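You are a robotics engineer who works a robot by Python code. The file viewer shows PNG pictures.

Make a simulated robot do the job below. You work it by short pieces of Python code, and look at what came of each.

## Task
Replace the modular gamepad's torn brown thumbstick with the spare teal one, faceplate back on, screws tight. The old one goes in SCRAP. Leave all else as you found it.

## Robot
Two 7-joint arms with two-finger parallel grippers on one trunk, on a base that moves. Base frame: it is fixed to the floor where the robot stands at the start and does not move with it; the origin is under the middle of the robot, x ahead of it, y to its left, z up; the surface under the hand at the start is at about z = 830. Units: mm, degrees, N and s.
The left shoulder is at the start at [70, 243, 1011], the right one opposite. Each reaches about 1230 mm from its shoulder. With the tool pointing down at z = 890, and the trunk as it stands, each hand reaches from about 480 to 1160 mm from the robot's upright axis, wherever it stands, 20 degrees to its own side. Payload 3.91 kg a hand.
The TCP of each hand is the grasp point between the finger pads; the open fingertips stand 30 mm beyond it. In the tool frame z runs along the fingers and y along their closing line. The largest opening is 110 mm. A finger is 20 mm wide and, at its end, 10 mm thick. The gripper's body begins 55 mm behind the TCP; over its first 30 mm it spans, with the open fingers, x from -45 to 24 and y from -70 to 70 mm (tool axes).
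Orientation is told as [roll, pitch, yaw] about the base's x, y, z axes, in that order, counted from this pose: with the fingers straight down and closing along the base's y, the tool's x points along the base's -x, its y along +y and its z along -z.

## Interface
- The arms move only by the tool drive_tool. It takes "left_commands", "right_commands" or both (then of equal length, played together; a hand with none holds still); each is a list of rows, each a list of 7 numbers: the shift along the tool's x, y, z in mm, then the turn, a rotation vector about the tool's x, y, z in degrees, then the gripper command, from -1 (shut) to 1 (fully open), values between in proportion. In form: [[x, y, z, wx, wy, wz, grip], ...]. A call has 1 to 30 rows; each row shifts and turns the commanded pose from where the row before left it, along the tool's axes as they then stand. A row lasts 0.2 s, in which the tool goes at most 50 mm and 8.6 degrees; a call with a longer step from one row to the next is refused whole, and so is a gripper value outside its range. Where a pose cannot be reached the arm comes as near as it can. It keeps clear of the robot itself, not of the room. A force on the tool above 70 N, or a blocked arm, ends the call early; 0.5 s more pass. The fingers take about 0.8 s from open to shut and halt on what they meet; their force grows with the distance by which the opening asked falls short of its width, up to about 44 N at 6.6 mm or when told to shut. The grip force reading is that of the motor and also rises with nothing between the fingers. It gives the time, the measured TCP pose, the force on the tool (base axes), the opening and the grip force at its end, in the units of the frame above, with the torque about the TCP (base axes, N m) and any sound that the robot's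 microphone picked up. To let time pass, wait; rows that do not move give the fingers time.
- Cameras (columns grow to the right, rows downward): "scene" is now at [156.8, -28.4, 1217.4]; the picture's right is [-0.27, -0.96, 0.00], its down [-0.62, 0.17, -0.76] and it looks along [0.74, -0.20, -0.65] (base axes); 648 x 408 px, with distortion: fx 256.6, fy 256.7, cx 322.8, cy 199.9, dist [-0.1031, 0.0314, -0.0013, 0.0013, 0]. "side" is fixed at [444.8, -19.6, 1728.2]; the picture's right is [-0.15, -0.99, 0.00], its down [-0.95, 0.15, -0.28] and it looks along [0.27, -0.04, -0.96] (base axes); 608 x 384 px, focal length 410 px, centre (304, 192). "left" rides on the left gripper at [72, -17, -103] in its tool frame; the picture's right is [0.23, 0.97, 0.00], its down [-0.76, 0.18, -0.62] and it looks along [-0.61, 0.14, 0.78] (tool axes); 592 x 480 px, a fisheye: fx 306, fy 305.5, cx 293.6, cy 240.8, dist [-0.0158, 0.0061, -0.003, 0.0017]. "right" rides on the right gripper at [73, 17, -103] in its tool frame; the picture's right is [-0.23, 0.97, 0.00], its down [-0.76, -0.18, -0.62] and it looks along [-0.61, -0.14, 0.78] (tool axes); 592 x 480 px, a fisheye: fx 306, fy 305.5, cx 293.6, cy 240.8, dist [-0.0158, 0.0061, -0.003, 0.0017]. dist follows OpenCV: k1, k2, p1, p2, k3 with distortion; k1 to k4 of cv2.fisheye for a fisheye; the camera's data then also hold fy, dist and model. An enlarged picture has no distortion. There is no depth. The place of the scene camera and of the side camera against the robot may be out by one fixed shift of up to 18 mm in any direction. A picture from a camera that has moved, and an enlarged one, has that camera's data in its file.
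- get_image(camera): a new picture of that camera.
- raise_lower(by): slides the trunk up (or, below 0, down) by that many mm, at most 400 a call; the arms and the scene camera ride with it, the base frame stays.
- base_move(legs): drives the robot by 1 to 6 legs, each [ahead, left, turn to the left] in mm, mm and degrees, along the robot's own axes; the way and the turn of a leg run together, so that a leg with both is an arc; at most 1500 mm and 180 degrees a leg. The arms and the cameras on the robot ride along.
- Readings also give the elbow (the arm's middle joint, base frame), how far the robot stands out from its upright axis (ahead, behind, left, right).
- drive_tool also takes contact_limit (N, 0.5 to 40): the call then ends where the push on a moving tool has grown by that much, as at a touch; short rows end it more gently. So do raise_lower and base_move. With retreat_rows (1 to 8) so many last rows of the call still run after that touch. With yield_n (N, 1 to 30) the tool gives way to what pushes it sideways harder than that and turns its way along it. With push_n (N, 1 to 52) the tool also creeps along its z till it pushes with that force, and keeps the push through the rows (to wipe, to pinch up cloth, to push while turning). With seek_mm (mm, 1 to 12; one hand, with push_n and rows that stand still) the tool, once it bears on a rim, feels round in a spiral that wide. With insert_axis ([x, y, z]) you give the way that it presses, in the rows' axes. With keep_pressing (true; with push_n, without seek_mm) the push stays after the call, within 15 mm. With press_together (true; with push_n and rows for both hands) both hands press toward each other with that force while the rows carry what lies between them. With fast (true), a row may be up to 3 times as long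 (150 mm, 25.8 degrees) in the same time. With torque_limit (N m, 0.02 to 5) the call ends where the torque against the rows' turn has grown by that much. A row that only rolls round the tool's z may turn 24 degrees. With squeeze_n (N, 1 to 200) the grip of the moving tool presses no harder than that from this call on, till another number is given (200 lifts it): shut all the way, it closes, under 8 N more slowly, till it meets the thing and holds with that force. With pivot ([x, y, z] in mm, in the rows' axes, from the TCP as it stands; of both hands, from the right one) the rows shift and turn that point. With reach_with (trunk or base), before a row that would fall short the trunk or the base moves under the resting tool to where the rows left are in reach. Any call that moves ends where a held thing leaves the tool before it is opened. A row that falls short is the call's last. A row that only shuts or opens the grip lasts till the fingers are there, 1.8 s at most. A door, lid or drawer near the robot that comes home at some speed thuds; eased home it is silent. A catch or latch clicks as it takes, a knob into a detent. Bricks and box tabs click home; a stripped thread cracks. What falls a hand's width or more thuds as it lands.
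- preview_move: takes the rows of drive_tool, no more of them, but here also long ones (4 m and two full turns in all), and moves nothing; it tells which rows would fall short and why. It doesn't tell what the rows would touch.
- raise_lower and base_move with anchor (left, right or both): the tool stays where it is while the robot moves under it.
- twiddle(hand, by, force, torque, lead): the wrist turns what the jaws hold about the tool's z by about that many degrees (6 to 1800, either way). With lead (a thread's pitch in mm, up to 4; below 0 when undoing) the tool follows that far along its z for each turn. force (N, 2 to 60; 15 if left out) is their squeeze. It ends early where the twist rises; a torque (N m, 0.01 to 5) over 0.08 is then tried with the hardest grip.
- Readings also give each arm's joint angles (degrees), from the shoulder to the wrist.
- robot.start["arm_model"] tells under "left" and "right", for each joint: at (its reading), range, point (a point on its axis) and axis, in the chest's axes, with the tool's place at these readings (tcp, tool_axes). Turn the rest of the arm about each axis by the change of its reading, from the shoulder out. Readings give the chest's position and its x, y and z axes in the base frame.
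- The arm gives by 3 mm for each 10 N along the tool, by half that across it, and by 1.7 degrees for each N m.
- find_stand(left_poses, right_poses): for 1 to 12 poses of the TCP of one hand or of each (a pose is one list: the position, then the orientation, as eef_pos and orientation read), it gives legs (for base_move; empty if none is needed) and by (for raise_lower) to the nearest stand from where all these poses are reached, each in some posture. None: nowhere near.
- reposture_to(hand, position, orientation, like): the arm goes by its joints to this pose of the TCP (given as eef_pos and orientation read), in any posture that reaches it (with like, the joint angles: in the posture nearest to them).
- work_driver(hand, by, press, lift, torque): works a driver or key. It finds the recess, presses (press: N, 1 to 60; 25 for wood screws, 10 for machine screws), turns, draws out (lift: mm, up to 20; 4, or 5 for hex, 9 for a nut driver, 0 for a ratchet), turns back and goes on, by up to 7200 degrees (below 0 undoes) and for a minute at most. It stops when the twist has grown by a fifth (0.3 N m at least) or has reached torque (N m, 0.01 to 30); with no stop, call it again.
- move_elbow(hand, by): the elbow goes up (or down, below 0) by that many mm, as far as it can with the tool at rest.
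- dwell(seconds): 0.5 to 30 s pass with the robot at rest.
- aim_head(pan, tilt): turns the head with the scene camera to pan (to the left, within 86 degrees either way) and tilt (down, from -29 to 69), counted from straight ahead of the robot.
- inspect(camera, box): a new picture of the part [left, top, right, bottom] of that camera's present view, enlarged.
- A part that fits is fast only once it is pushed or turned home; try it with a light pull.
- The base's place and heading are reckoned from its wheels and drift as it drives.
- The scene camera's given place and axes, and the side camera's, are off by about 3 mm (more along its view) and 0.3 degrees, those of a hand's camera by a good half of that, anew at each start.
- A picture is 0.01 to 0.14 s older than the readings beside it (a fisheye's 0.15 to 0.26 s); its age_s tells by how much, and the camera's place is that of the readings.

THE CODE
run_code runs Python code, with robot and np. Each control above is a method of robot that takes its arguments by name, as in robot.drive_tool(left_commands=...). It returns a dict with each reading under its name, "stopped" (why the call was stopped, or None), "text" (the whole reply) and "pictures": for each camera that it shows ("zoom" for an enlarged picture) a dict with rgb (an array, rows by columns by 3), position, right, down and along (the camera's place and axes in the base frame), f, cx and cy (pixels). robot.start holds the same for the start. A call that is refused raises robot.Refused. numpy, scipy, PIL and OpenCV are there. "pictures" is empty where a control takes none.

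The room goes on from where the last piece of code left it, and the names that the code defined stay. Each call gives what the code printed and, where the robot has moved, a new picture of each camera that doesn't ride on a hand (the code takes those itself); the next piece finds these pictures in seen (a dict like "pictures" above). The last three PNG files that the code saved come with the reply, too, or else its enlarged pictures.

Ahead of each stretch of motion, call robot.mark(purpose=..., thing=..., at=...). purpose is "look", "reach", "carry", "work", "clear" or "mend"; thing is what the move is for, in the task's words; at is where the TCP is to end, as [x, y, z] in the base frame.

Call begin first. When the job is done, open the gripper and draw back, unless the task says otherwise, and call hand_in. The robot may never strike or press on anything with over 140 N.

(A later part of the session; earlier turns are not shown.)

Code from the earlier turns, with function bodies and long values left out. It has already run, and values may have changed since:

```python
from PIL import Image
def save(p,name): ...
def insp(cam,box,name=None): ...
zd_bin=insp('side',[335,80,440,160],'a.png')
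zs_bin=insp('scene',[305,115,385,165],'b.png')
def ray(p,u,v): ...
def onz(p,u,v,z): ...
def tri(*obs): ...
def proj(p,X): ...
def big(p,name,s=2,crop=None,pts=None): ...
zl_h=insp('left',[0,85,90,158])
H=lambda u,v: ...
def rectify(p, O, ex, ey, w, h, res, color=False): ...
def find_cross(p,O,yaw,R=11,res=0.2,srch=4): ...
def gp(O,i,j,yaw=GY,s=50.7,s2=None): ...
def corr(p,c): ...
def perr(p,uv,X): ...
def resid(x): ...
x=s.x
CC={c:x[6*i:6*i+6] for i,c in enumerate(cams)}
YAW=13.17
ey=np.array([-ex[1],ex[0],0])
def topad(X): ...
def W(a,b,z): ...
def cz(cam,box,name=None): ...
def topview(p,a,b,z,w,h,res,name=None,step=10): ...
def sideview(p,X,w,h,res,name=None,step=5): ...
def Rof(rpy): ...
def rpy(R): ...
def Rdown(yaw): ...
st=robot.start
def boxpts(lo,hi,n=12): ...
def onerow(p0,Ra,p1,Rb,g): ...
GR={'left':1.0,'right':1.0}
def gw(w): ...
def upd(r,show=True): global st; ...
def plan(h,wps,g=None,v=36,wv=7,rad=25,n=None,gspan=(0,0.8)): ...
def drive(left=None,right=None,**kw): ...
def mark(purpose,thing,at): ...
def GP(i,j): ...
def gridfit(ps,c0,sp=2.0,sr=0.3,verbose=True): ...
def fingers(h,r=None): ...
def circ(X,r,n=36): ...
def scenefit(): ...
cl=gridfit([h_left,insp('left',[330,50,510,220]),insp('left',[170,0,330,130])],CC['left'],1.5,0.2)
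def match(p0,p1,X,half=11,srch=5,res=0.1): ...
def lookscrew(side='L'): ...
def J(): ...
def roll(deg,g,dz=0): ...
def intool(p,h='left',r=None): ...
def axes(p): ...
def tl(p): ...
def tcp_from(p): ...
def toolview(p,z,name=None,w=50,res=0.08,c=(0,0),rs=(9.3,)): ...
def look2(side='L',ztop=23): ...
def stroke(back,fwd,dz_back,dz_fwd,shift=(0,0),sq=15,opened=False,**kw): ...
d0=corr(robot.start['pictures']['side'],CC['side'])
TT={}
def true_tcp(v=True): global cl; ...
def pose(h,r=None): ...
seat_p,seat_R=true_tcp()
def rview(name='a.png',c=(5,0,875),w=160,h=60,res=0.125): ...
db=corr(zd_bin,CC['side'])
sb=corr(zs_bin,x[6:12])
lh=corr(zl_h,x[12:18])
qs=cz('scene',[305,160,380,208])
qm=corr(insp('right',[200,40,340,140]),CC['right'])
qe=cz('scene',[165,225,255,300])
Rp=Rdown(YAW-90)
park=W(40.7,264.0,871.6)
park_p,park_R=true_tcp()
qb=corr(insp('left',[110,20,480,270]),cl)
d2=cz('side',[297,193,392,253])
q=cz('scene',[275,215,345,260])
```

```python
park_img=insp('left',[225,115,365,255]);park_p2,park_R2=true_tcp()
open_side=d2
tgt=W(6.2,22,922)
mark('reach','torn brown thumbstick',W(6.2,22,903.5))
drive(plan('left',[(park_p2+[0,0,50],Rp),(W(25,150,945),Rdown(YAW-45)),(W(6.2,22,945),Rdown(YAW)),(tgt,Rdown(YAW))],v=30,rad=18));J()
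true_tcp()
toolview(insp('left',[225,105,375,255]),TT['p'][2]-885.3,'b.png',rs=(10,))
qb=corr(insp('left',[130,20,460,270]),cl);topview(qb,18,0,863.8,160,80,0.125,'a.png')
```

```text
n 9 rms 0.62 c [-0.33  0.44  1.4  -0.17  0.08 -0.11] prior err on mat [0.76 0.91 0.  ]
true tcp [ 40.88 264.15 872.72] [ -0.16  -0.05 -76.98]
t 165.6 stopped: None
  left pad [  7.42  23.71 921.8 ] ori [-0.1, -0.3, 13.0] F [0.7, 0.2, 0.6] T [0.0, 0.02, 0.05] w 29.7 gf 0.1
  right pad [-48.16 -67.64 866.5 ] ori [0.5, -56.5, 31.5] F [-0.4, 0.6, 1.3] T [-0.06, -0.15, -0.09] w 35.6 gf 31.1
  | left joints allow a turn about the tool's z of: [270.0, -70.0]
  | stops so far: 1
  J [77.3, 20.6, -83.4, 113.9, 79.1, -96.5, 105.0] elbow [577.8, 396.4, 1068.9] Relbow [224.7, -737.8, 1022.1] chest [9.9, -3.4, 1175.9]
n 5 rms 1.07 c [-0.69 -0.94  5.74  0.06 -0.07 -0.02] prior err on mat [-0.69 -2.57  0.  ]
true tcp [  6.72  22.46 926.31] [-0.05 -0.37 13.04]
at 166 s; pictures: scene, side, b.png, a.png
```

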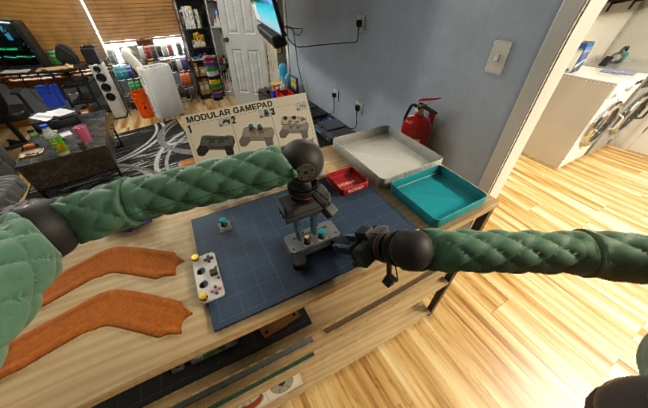

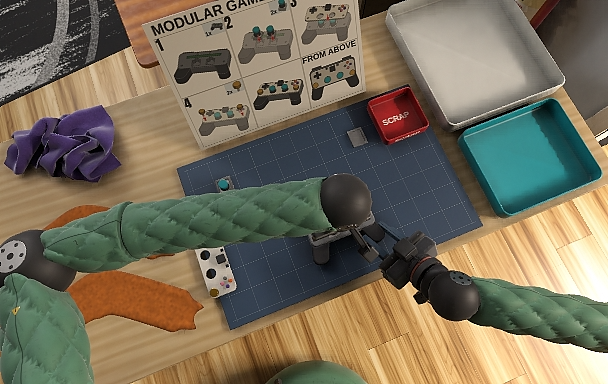

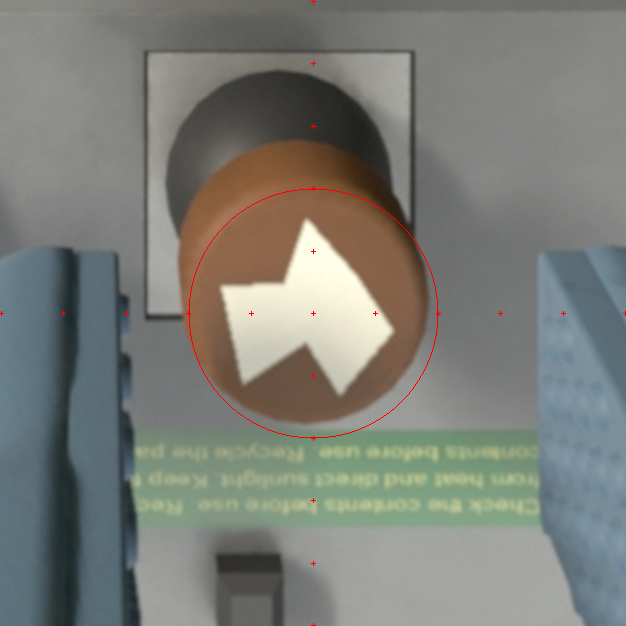

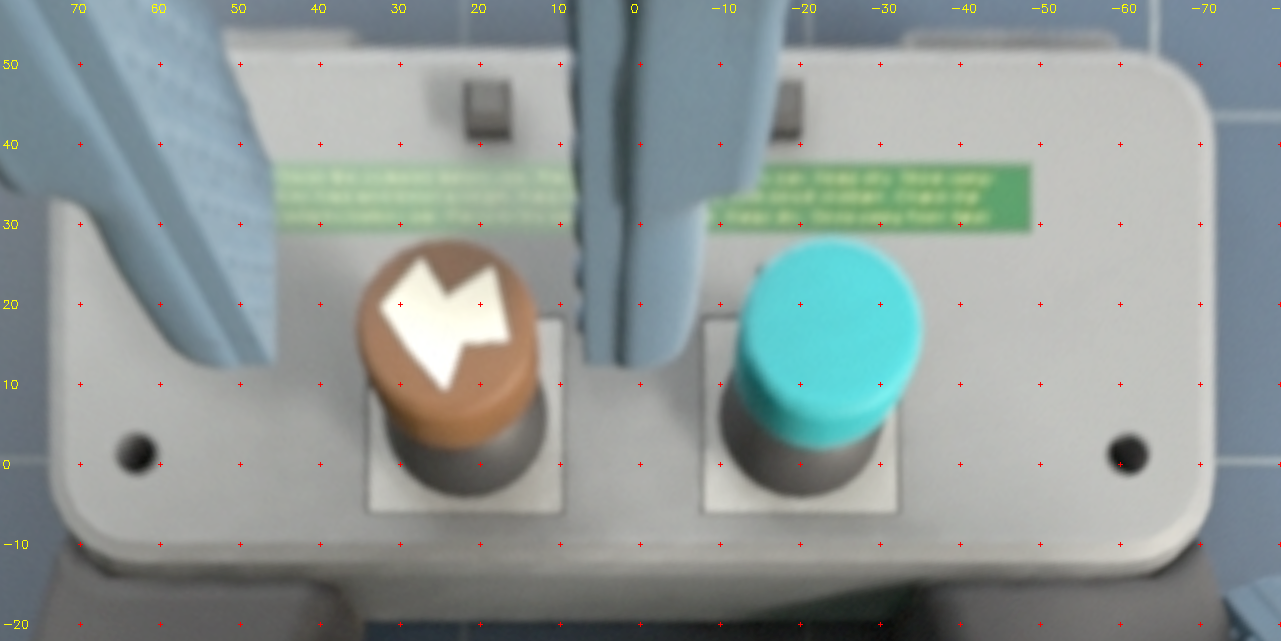

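```python
true_tcp()
qr=corr(insp('right',[350,170,470,290]),CC['right']);sideview(qr,W(6.2,22,882),70,50,0.08,'a.png')
scenefit()
q=cz('scene',[275,205,345,260]);
p_,R_=pose('left');w=st['left_grip_width']/2+0.8
m=np.vstack([boxpts([-10,w,25],[10,w+9,30],8),boxpts([-10,-w-9,25],[10,-w,30],8)])
big(q,'c.png',s=2,pts=proj(q,p_+m@R_.T))
```

```text
n 5 rms 1.05 c [-0.67 -0.97  5.72  0.07 -0.07 -0.02] prior err on mat [-0.69 -2.57  0.  ]
true tcp [  6.73  22.44 926.28] [-0.04 -0.37 13.04]
n 31 rms 0.37 c [12.53  0.45 -3.61  0.12 -0.11  0.34] prior err on mat [0.08 0.1  0.  ]
at 166 s; pictures: a.png, c.png
```

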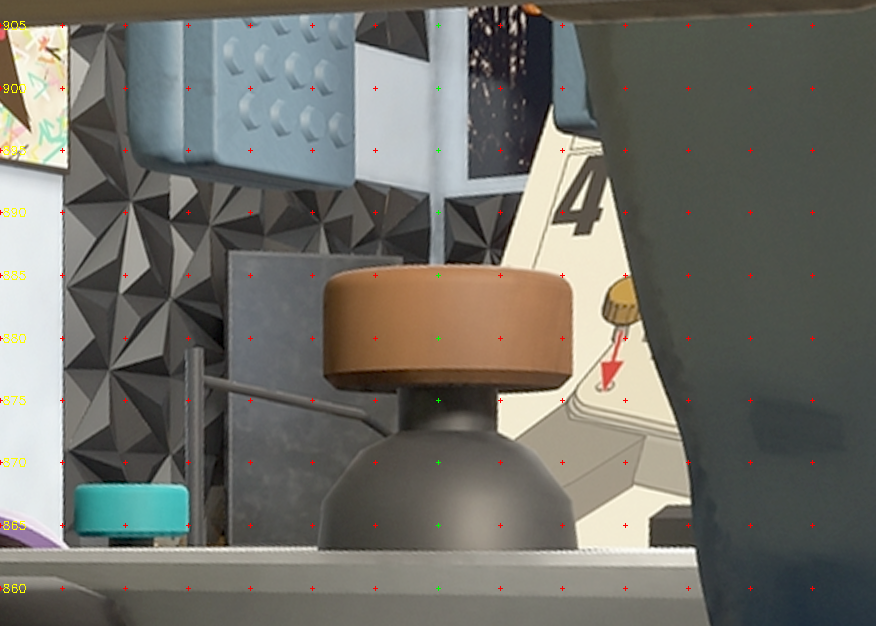

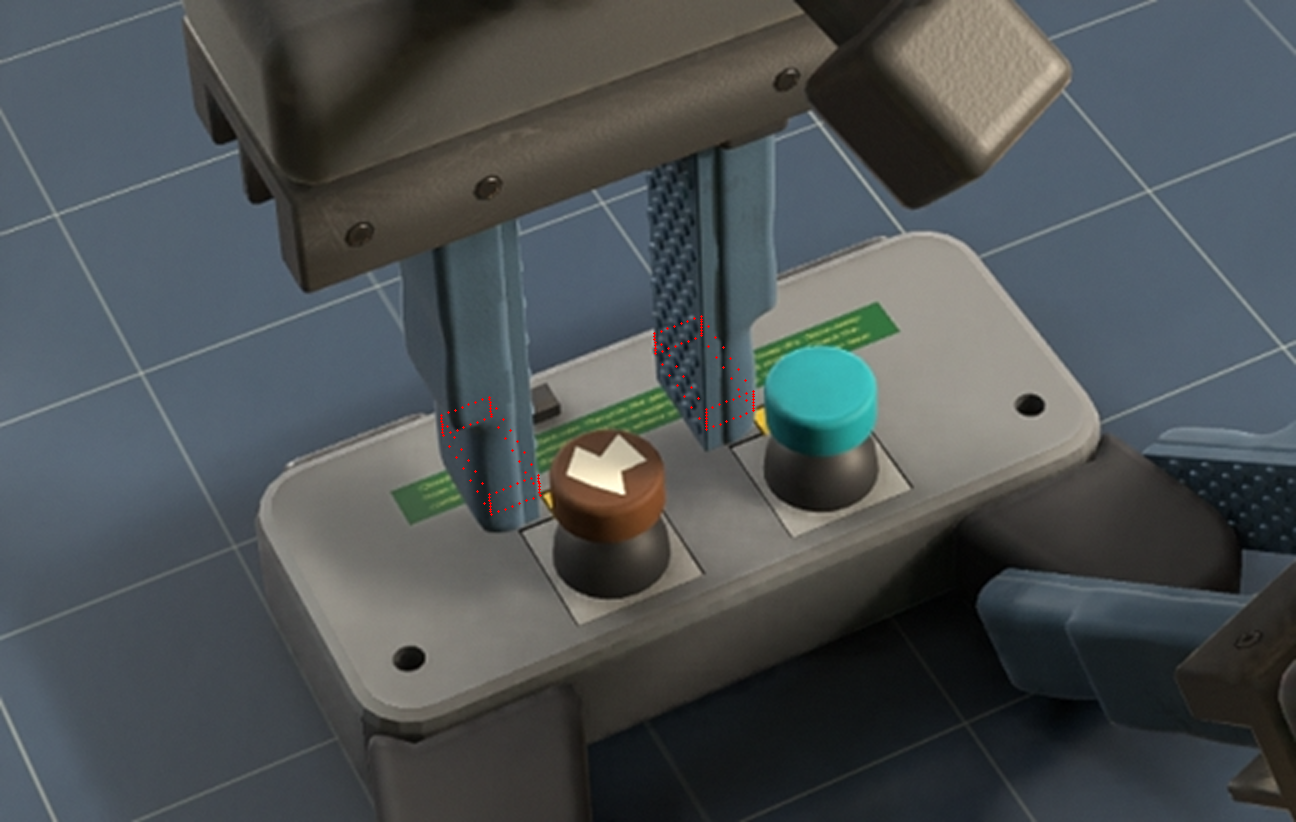

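```python
TT['p'][2]=922.0
def still(n=1): return [[0,0,0,0,0,0,GR['left']]]*n
tgt=W(6.1,21.9,903.5)
drive(plan('left',[(tgt,Rdown(YAW))],gw(27),n=4)+[[0,0,0,0,0,0,-1]],squeeze_n=35)
mod_p,mod_R=true_tcp()
mod_img=insp('left',[225,105,375,255]);toolview(mod_img,mod_p[2]-863.8,'b.png',rs=(10,))
mark('work','torn brown thumbstick',mod_p+[0,0,18])
drive([[0,0,-3,0,0,0,-1]]*6+still(),contact_limit=18)
q=cz('scene',[275,205,345,260]);big(q,'c.png',s=1.5)
qr=corr(insp('right',[350,170,470,290]),CC['right']);sideview(qr,W(6.2,22,882),70,50,0.08,'a.png')
```

```text
t 167.1 stopped: None
  left pad [  6.03  20.85 902.1 ] ori [0.0, 0.2, 13.5] F [-1.3, -0.4, -0.2] T [0.01, -0.02, -0.02] w 18.2 gf 29.5
  right pad [-48.32 -67.9  866.5 ] ori [0.5, -56.4, 31.5] F [1.2, 1.7, 0.3] T [-0.11, 0.02, 0.05] w 35.6 gf 31.9
  | left joints allow a turn about the tool's z of: [270.0, -70.0]
  | stops so far: 1
n 14 rms 0.71 c [-1.71 -0.75  1.4  -0.14 -0.01  0.03] prior err on mat [0.91 1.6  0.  ]
true tcp [  5.12  21.75 902.98] [-0.11  0.23 13.46]
t 168.7 stopped: None
  left pad [  5.27  21.13 921.1 ] ori [0.1, 0.3, 13.5] F [0.0, -0.7, 0.0] T [0.01, 0.0, -0.01] w 18.1 gf 34.5
  right pad [-48.44 -67.98 866.5 ] ori [0.4, -56.4, 31.5] F [-0.4, -0.9, 0.0] T [-0.17, -0.01, -0.14] w 35.6 gf 31.9
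  | left joints allow a turn about the tool's z of: [270.0, -70.0]
  | stops so far: 1
at 169 s; pictures: scene, side, b.png, c.png, a.png
```

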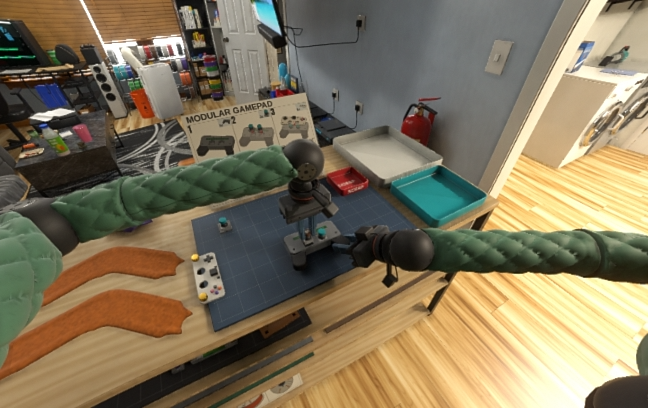

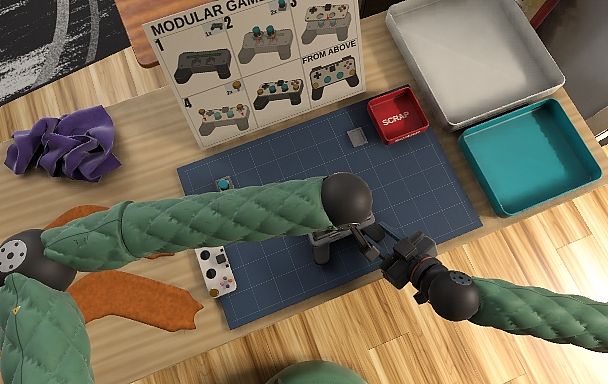

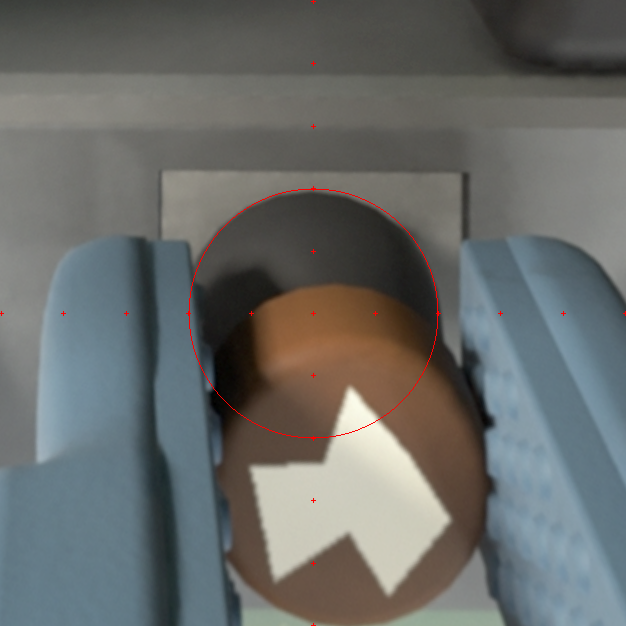

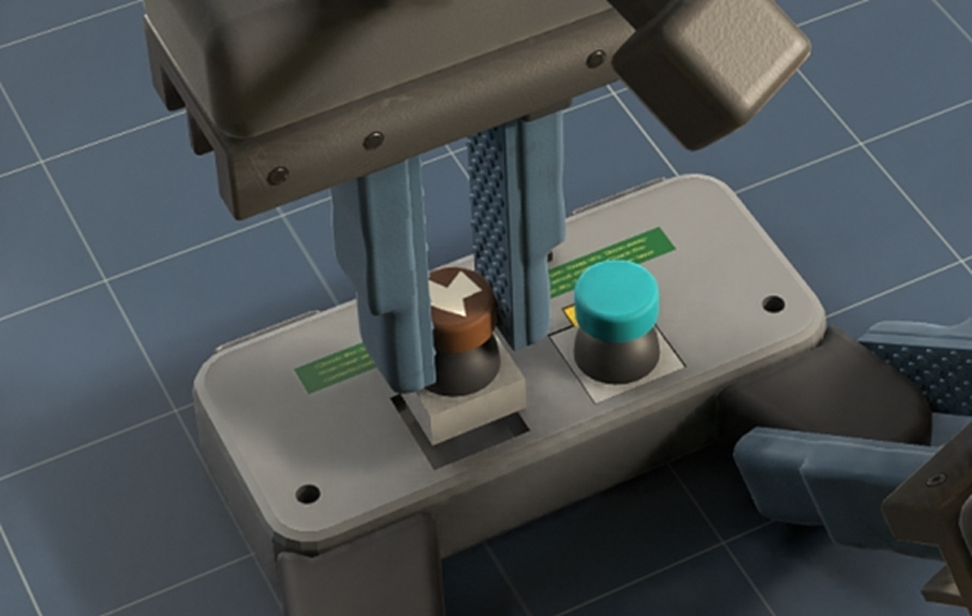

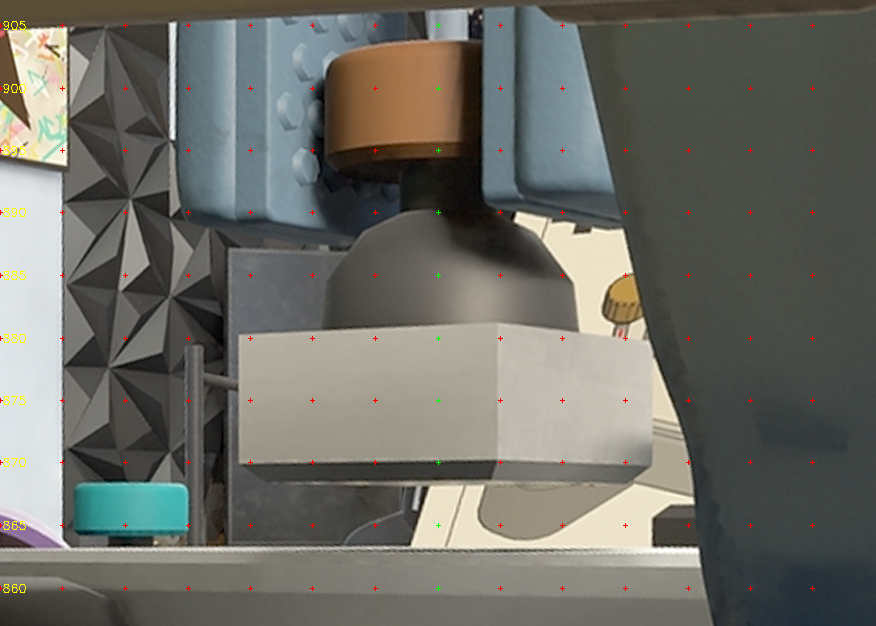

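```python
true_tcp(False)
tgt=W(197,-222,891)
mark('carry','torn brown thumbstick to SCRAP',tgt)
rl=plan('left',[(W(6,22,958),Rdown(YAW)),(W(197,-222,958),Rdown(YAW)),(tgt+[0,0,10],Rdown(YAW))],v=34,rad=22)
t=robot.preview_move(left_commands=rl)['text'];print(t)
if 'every row' in t:
    drive(rl);J()
    drive([[0,0,2.5,0,0,0,-1]]*5,contact_limit=3)
q=cz('scene',[305,150,390,208]);big(q,'c.png',s=1.5)
save(robot.get_image(camera='left')['pictures']['left'],'a.png')
```

```text
every row is in reach
t 171.9 stopped: None
  left pad [ 196.64 -221.87  900.9 ] ori [-0.1, -0.2, 13.0] F [0.1, -0.5, -1.2] T [0.01, 0.0, -0.04] w 18.1 gf 34.5
  right pad [-48.34 -68.   866.5 ] ori [0.4, -56.4, 31.5] F [0.3, 2.2, 0.7] T [0.03, -0.04, 0.04] w 35.6 gf 31.3
  | left joints allow a turn about the tool's z of: [250.0, -90.0]
  | stops so far: 1
  J [81.0, -6.2, -84.2, 60.1, 78.4, -90.8, 78.6] elbow [597.3, 144.7, 1097.4] Relbow [225.1, -738.8, 1025.4] chest [10.7, -5.9, 1175.8]
t 173.5 stopped: stopped in row 5 (left hand): the force on the tool changed by as much as was asked; the commanded pose now lies on the row's line, as far along as the tool got
  left pad [ 196.79 -223.44  891.7 ] ori [-0.1, -0.2, 13.0] F [0.7, -0.7, 0.1] T [0.02, 0.0, 0.0] w 18.1 gf 34.6
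  right pad [-48.12 -68.36 865.6 ] ori [0.4, -56.2, 31.5] F [-1.6, -1.5, 0.5] T [-0.15, -0.05, -0.1] w 35.6 gf 32.4
  | left joints allow a turn about the tool's z of: [250.0, -100.0]
  | stops so far: 1
  | stopped in row 5 (left hand): the force on the tool changed by as much as was asked; the commanded pose now lies on the row's line, as far along as the tool got
at 174 s; pictures: scene, side, c.png, a.png
```

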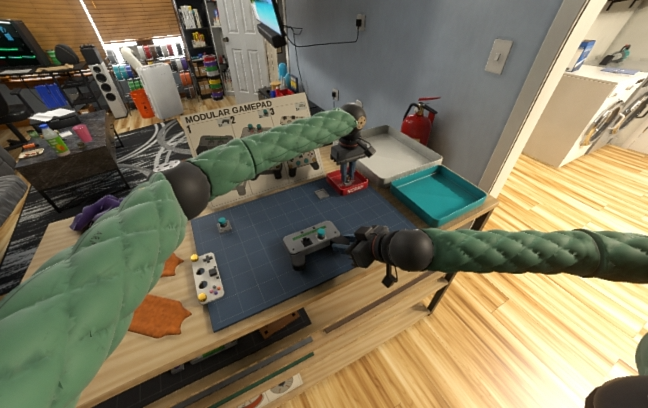

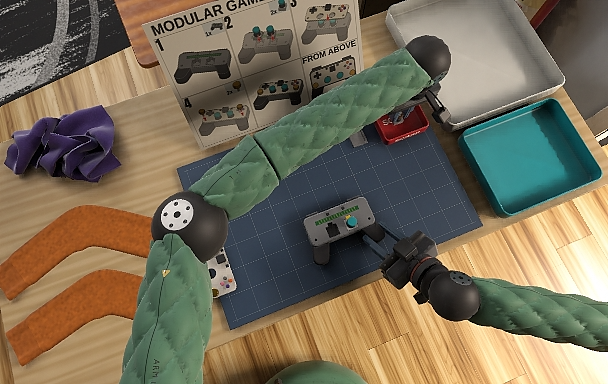

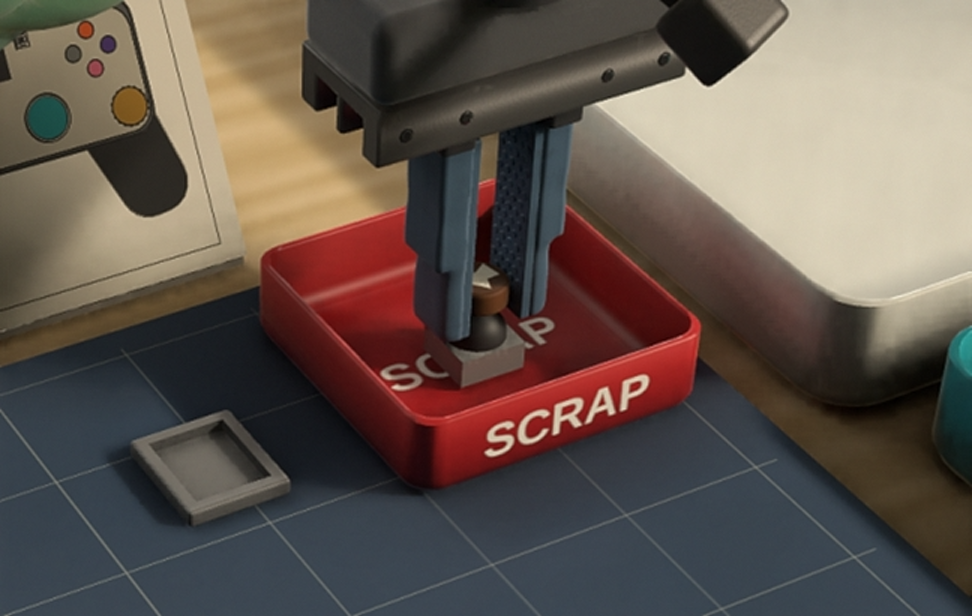

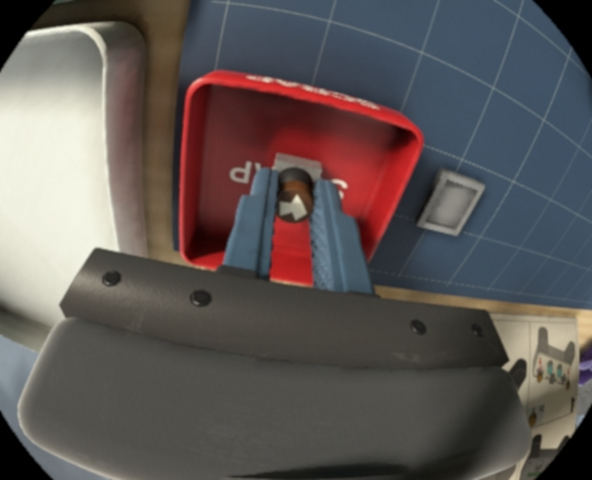

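```python
d3=cz('side',[297,193,392,253]);topview(d3,20,0,863.8,160,80,0.125,'a.png')
p0,Ra=pose('left')
mark('clear','torn brown thumbstick',p0+[0,0,50])
drive([[0,0,0,0,0,0,gw(30)]])
tgt=W(187.9,204.4,908)
mark('reach','spare teal thumbstick',W(187.9,204.4,889.6))
drive(plan('left',[(p0+[0,0,48],Rdown(YAW)),(W(187.9,204.4,940),Rdown(YAW)),(tgt,Rdown(YAW))],v=38,rad=20)+still());J()
true_tcp()
toolview(insp('left',[225,90,385,250]),TT['p'][2]-850.4,'b.png',rs=(10,12),w=60)
q=cz('scene',[185,185,265,245]);big(q,'c.png',s=1.5)
```

```text
t 174.3 stopped: None
  left pad [ 196.39 -222.94  891.8 ] ori [0.0, -0.2, 13.0] F [0.2, -0.6, -0.5] T [0.03, 0.0, 0.02] w 30.4 gf 0.1
  right pad [-48.12 -68.36 865.6 ] ori [0.4, -56.2, 31.5] F [-0.8, 0.4, 1.1] T [-0.01, 0.04, 0.02] w 35.6 gf 32.0
  | left joints allow a turn about the tool's z of: [250.0, -100.0]
  | stops so far: 1
t 177.9 stopped: None
  left pad [187.36 204.56 908.  ] ori [0.0, -0.2, 13.0] F [-0.7, 0.8, -0.2] T [0.02, 0.04, 0.01] w 30.4 gf 0.0
  right pad [-48.22 -68.34 865.6 ] ori [0.4, -56.3, 31.5] F [-1.0, -0.3, -0.4] T [-0.02, -0.06, 0.03] w 35.6 gf 31.5
  | left joints allow a turn about the tool's z of: [250.0, -90.0]
  | stops so far: 1
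  J [76.7, 39.8, -80.9, 107.4, 79.9, -93.2, 79.4] elbow [496.4, 562.3, 1079.8] Relbow [225.7, -739.5, 1024.9] chest [8.8, -2.4, 1173.4]
n 14 rms 0.83 c [ 0.35 -0.19  5.38  0.05 -0.06 -0.07] prior err on mat [-2.3   0.73  0.  ]
true tcp [186.35 205.78 912.41] [-0.04 -0.11 12.93]
at 178 s; pictures: scene, side, a.png, b.png, c.png
```

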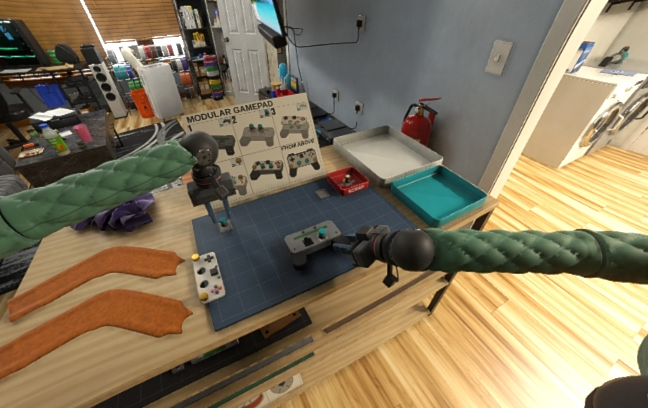

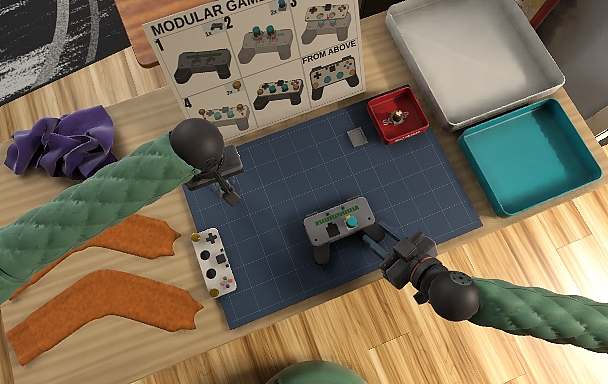

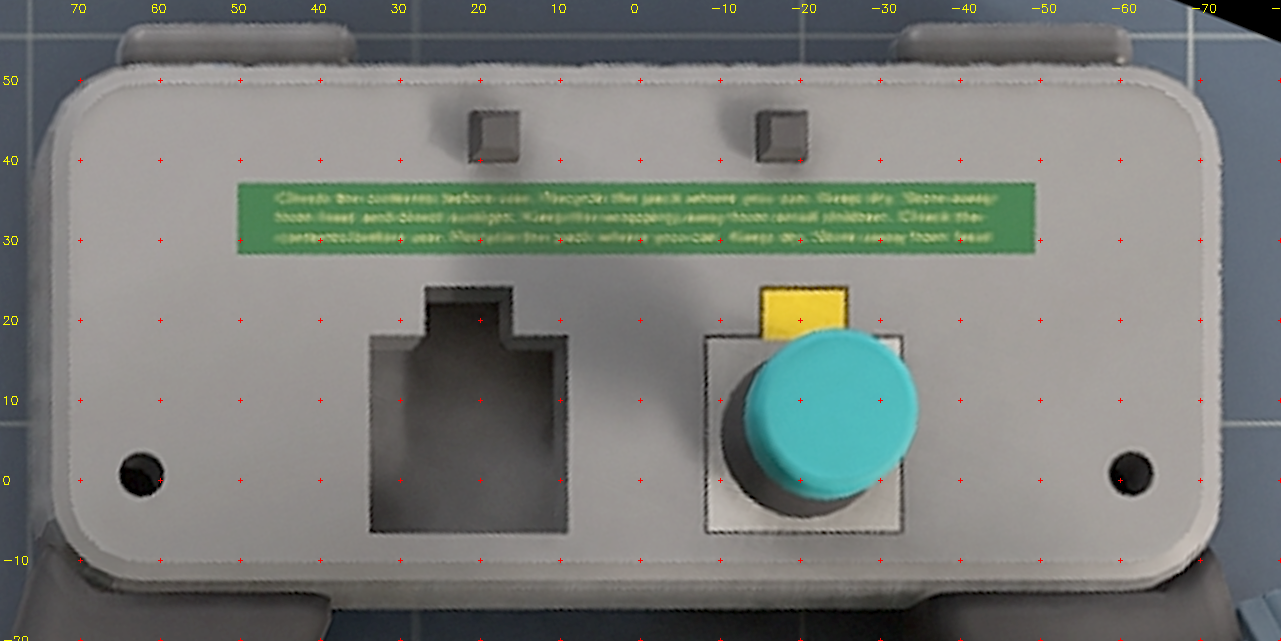

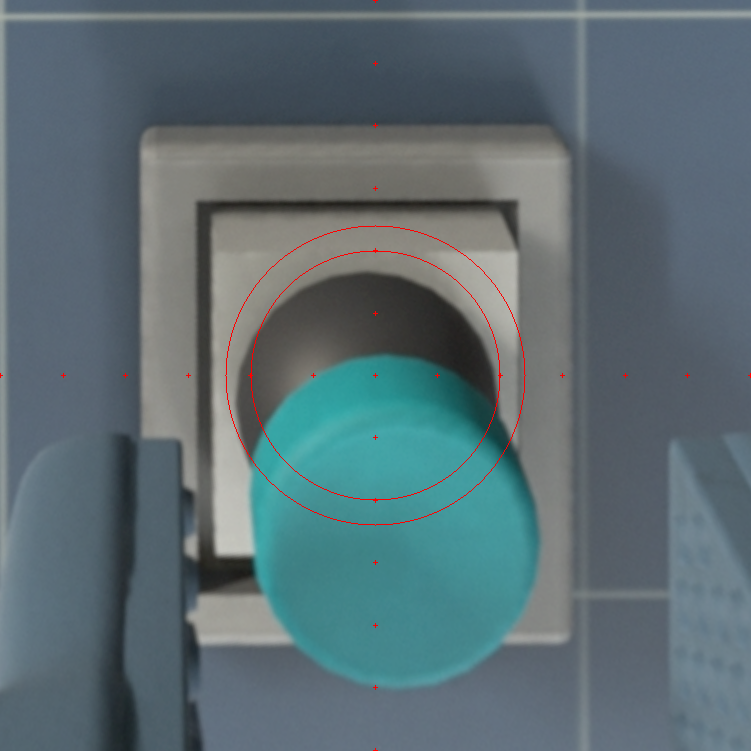

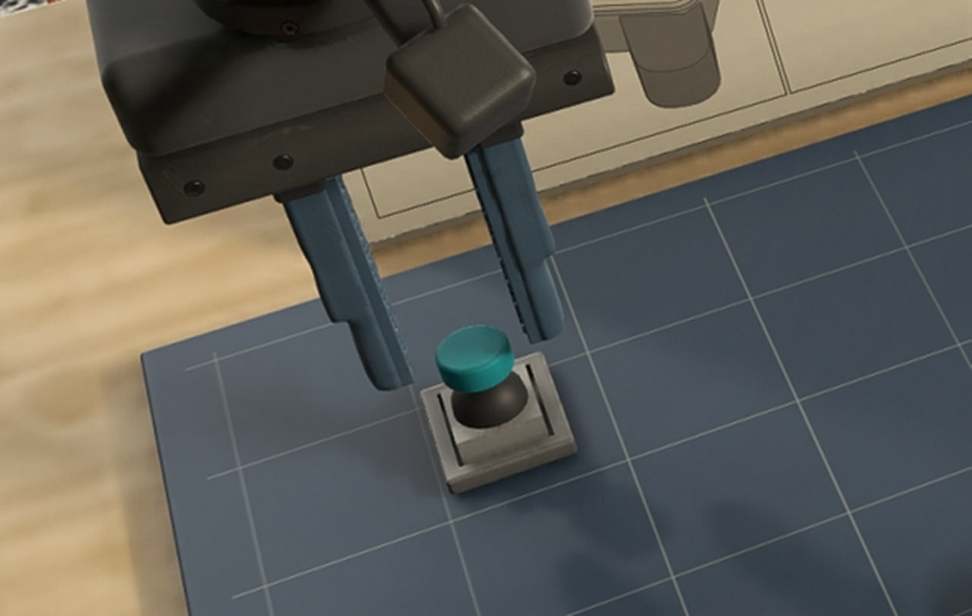

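```python
TT['p']=W(186.7,205.2,908.2)
tgt=W(188.4,205.0,890.2)
drive(plan('left',[(tgt,Rdown(YAW))],gw(27),n=4)+[[0,0,0,0,0,0,-1]],squeeze_n=35)
p0,Ra=true_tcp()
if 17<st['left_grip_width']<21 and not st['stopped']:
    tgt=W(5.7,21.4,919)
    mark('carry','spare teal thumbstick',W(5.7,21.4,903))
    drive(plan('left',[(p0+[0,0,55],Rdown(YAW)),(W(5.7,21.4,948),Rdown(YAW)),(tgt,Rdown(YAW))],v=26,rad=16)+still(3));J()
    true_tcp()
    zi=insp('left',[225,105,375,255])
    Image.fromarray(np.hstack([toolview(zi,p0[2]-850.9,rs=(10,12)),toolview(zi,TT['p'][2]-863.8,rs=(10,12))])).save('b.png')
    q=cz('scene',[285,215,335,255]);big(q,'c.png',s=1.5)
    qr=corr(insp('right',[350,170,470,290]),CC['right']);sideview(qr,W(5.7,21.4,882),70,50,0.08,'a.png')
```

```text
t 179.9 stopped: None
  left pad [187.87 204.14 888.9 ] ori [-0.1, 0.3, 13.6] F [-0.2, 0.2, 0.2] T [-0.03, 0.01, 0.01] w 18.4 gf 34.4
  right pad [-48.19 -68.24 865.6 ] ori [0.4, -56.3, 31.4] F [0.1, -0.1, 0.5] T [0.0, -0.07, 0.18] w 35.6 gf 31.4
  | left joints allow a turn about the tool's z of: [250.0, -90.0]
  | stops so far: 1
n 23 rms 0.64 c [-1.92 -0.78  1.19  0.02 -0.07  0.06] prior err on mat [0.95 0.72 0.  ]
true tcp [187.96 205.15 890.49] [-0.12  0.21 13.44]
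t 183.9 stopped: None
  left pad [  6.56  20.93 918.1 ] ori [0.0, 0.3, 13.0] F [-0.6, 0.0, -0.1] T [0.01, 0.01, 0.01] w 18.4 gf 34.2
  right pad [-48.   -68.29 865.6 ] ori [0.3, -56.2, 31.5] F [0.6, 0.7, -0.3] T [-0.16, -0.04, 0.12] w 35.6 gf 31.6
  | left joints allow a turn about the tool's z of: [270.0, -70.0]
  | stops so far: 1
  J [76.7, 20.3, -83.2, 113.3, 79.1, -96.6, 104.6] elbow [575.9, 395.6, 1061.5] Relbow [227.1, -738.4, 1021.5] chest [9.5, -2.6, 1175.9]
n 14 rms 1.03 c [-2.3  -1.94  2.37  0.02 -0.06 -0.02] prior err on mat [0.98 0.93 0.  ]
true tcp [  6.35  20.15 918.11] [ 0.1   0.15 12.97]
at 184 s; pictures: scene, side, b.png, c.png, a.png
```

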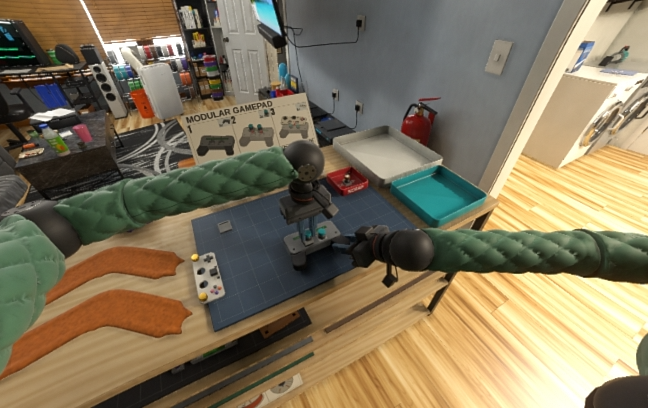

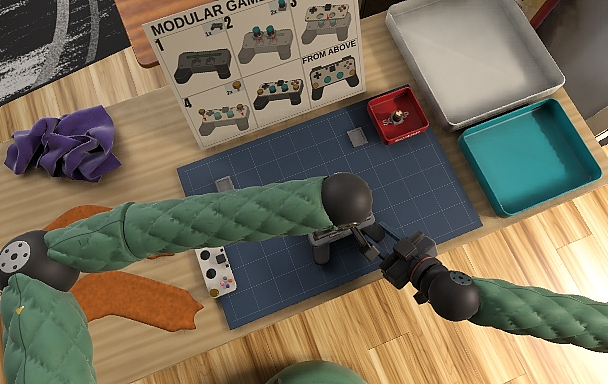

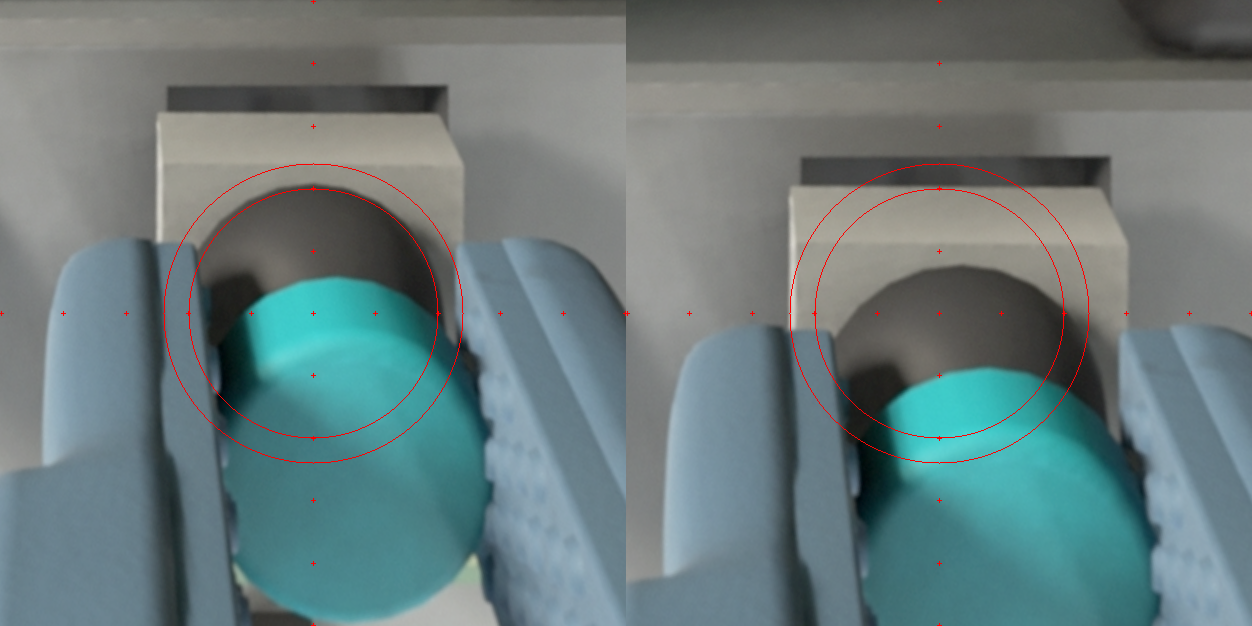

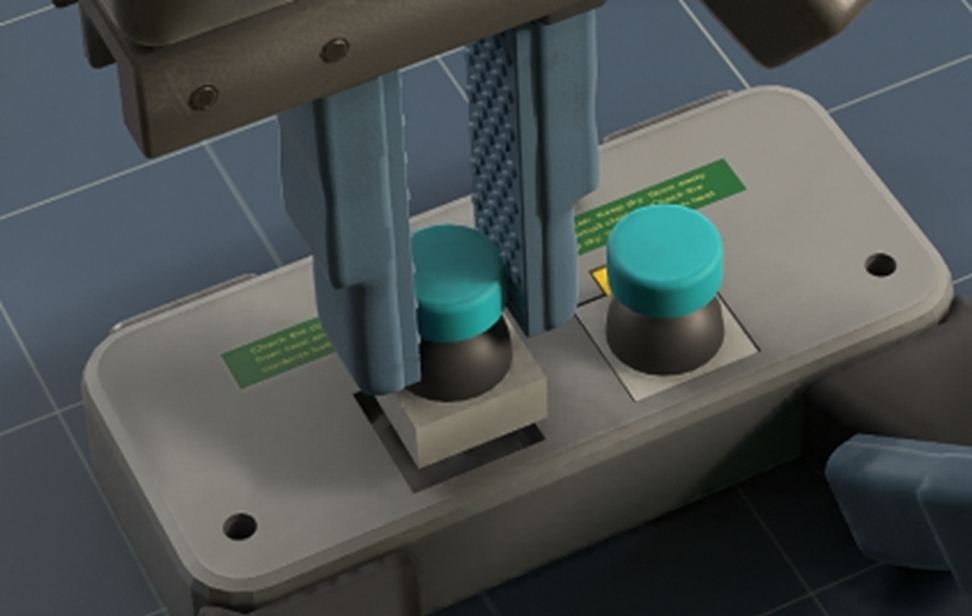

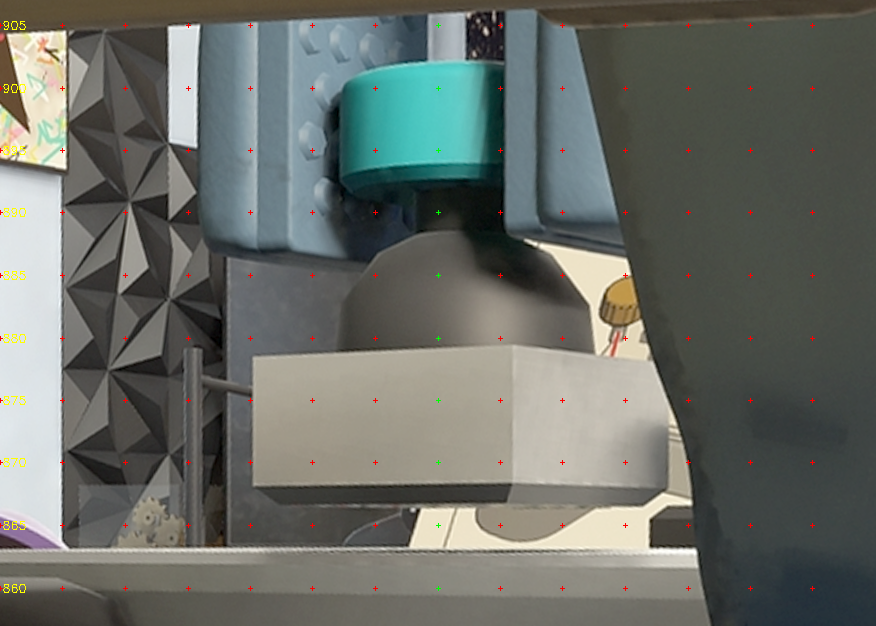

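```python
mark('work','spare teal thumbstick',W(6.2,21.5,902.5))
drive([[0,1.3,1,0,0,0,-1],[0,0,1.5,0,0,0,-1]]+[[0,0,2.4,0,0,0,-1]]*6,contact_limit=8)
q=cz('scene',[285,215,335,255]);big(q,'c.png',s=1.5)
qr=corr(insp('right',[350,170,470,290]),CC['right']);sideview(qr,W(5.7,21.4,882),70,50,0.08,'a.png')
```

```text
t 186.0 stopped: None
  left pad [  6.76  20.88 901.4 ] ori [-0.1, 0.3, 13.0] F [-2.3, -1.0, 3.5] T [0.03, 0.02, 0.0] w 18.4 gf 34.8
  right pad [-47.98 -68.19 865.6 ] ori [0.3, -56.3, 31.3] F [-1.2, -0.8, -0.3] T [-0.19, -0.13, -0.45] w 35.6 gf 31.6
  | left joints allow a turn about the tool's z of: [270.0, -70.0]
  | stops so far: 1
at 186 s; pictures: scene, side, c.png, a.png
```

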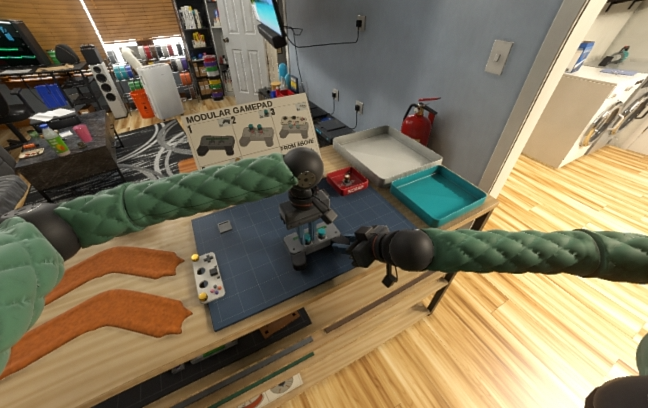

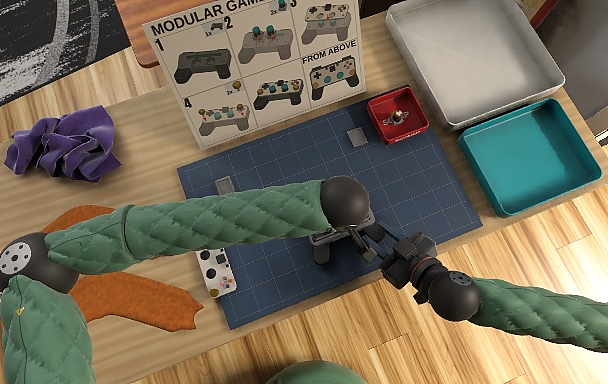

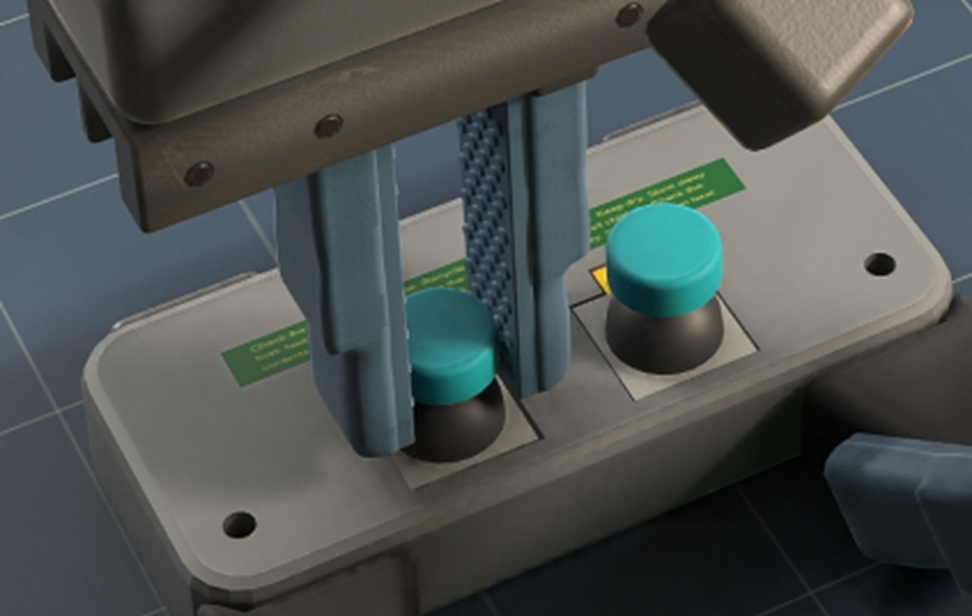

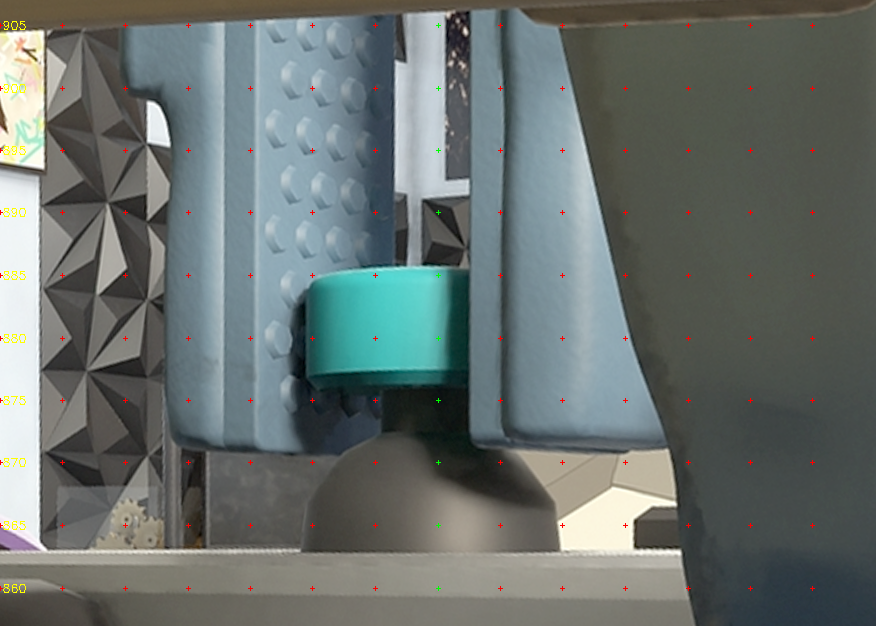

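```python
drive(still(6),push_n=20);J()
zpress=st['left_eef_pos'][2]
qr=corr(insp('right',[350,170,470,290]),CC['right']);a=sideview(qr,W(5.7,21.4,875),50,40,0.08)
drive([[0,0,-1.5,0,0,0,-1]]*2+still(3))
qr=corr(insp('right',[350,170,470,290]),CC['right']);b=sideview(qr,W(5.7,21.4,875),50,40,0.08)
Image.fromarray(np.hstack([a,b])).save('a.png')
```

```text
t 187.3 stopped: None
  left pad [  6.64  20.81 901.3 ] ori [-0.1, 0.2, 13.0] F [-3.5, 0.0, 18.1] T [0.04, 0.03, 0.0] w 18.4 gf 34.4
  right pad [-48.07 -68.17 865.6 ] ori [0.4, -56.3, 31.3] F [1.3, 1.3, 1.6] T [0.11, 0.0, 0.36] w 35.6 gf 31.4
  | left joints allow a turn about the tool's z of: [270.0, -70.0]
  | stops so far: 1
  J [76.3, 20.6, -84.6, 113.0, 78.2, -95.3, 104.3] elbow [573.5, 401.3, 1056.3] Relbow [224.9, -740.0, 1022.5] chest [6.7, -4.3, 1175.1]
t 188.4 stopped: None
  left pad [  6.73  20.78 901.3 ] ori [-0.1, 0.3, 13.0] F [-2.4, 0.1, 11.4] T [-0.03, 0.04, 0.03] w 18.4 gf 34.9
  right pad [-48.32 -68.32 865.7 ] ori [0.6, -56.3, 31.2] F [-0.8, -0.9, -0.1] T [-0.28, -0.2, -0.44] w 35.6 gf 31.1
  | left joints allow a turn about the tool's z of: [270.0, -70.0]
  | stops so far: 1
at 188 s; pictures: scene, side, a.png
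```

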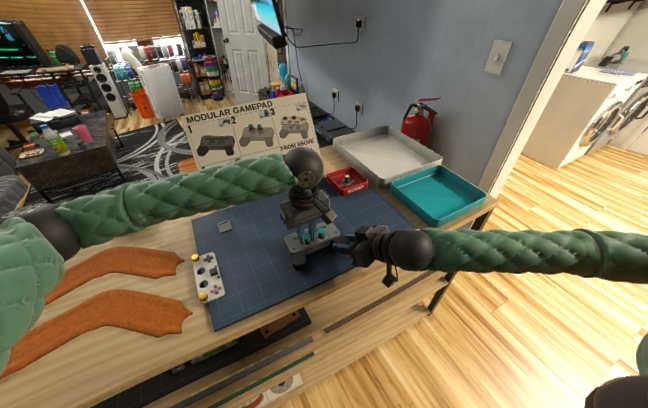

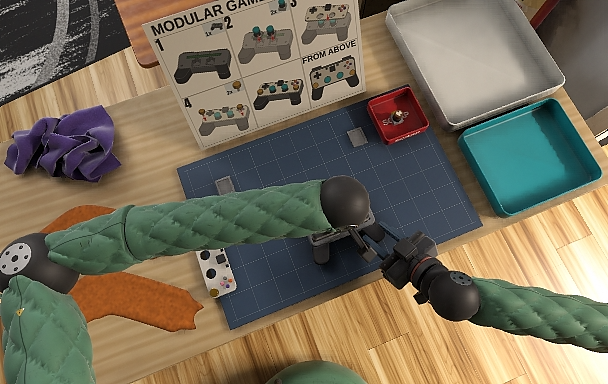

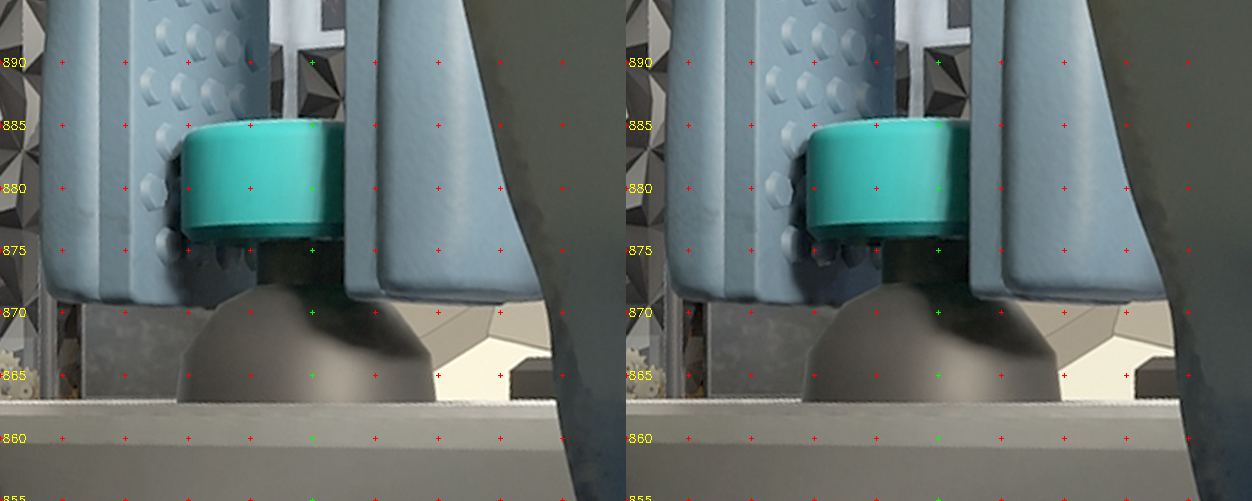

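```python
drive([[0,0,-2.05,0,0,0,-1]]*3+still(3))
qr=corr(insp('right',[350,170,470,290]),CC['right']);b=sideview(qr,W(5.7,21.4,875),50,40,0.08)
Image.fromarray(np.hstack([a,b])).save('a.png')
```

```text
t 189.7 stopped: None
  left pad [  7.23  21.59 903.4 ] ori [-0.1, 0.3, 13.0] F [0.3, -1.3, 0.3] T [-0.02, -0.01, 0.03] w 18.4 gf 34.0
  right pad [-47.86 -68.12 865.7 ] ori [0.6, -56.2, 31.2] F [0.6, 2.5, -0.8] T [-0.07, -0.01, 0.11] w 35.5 gf 31.6
  | left joints allow a turn about the tool's z of: [270.0, -70.0]
  | stops so far: 1
at 190 s; pictures: scene, side, a.png
```

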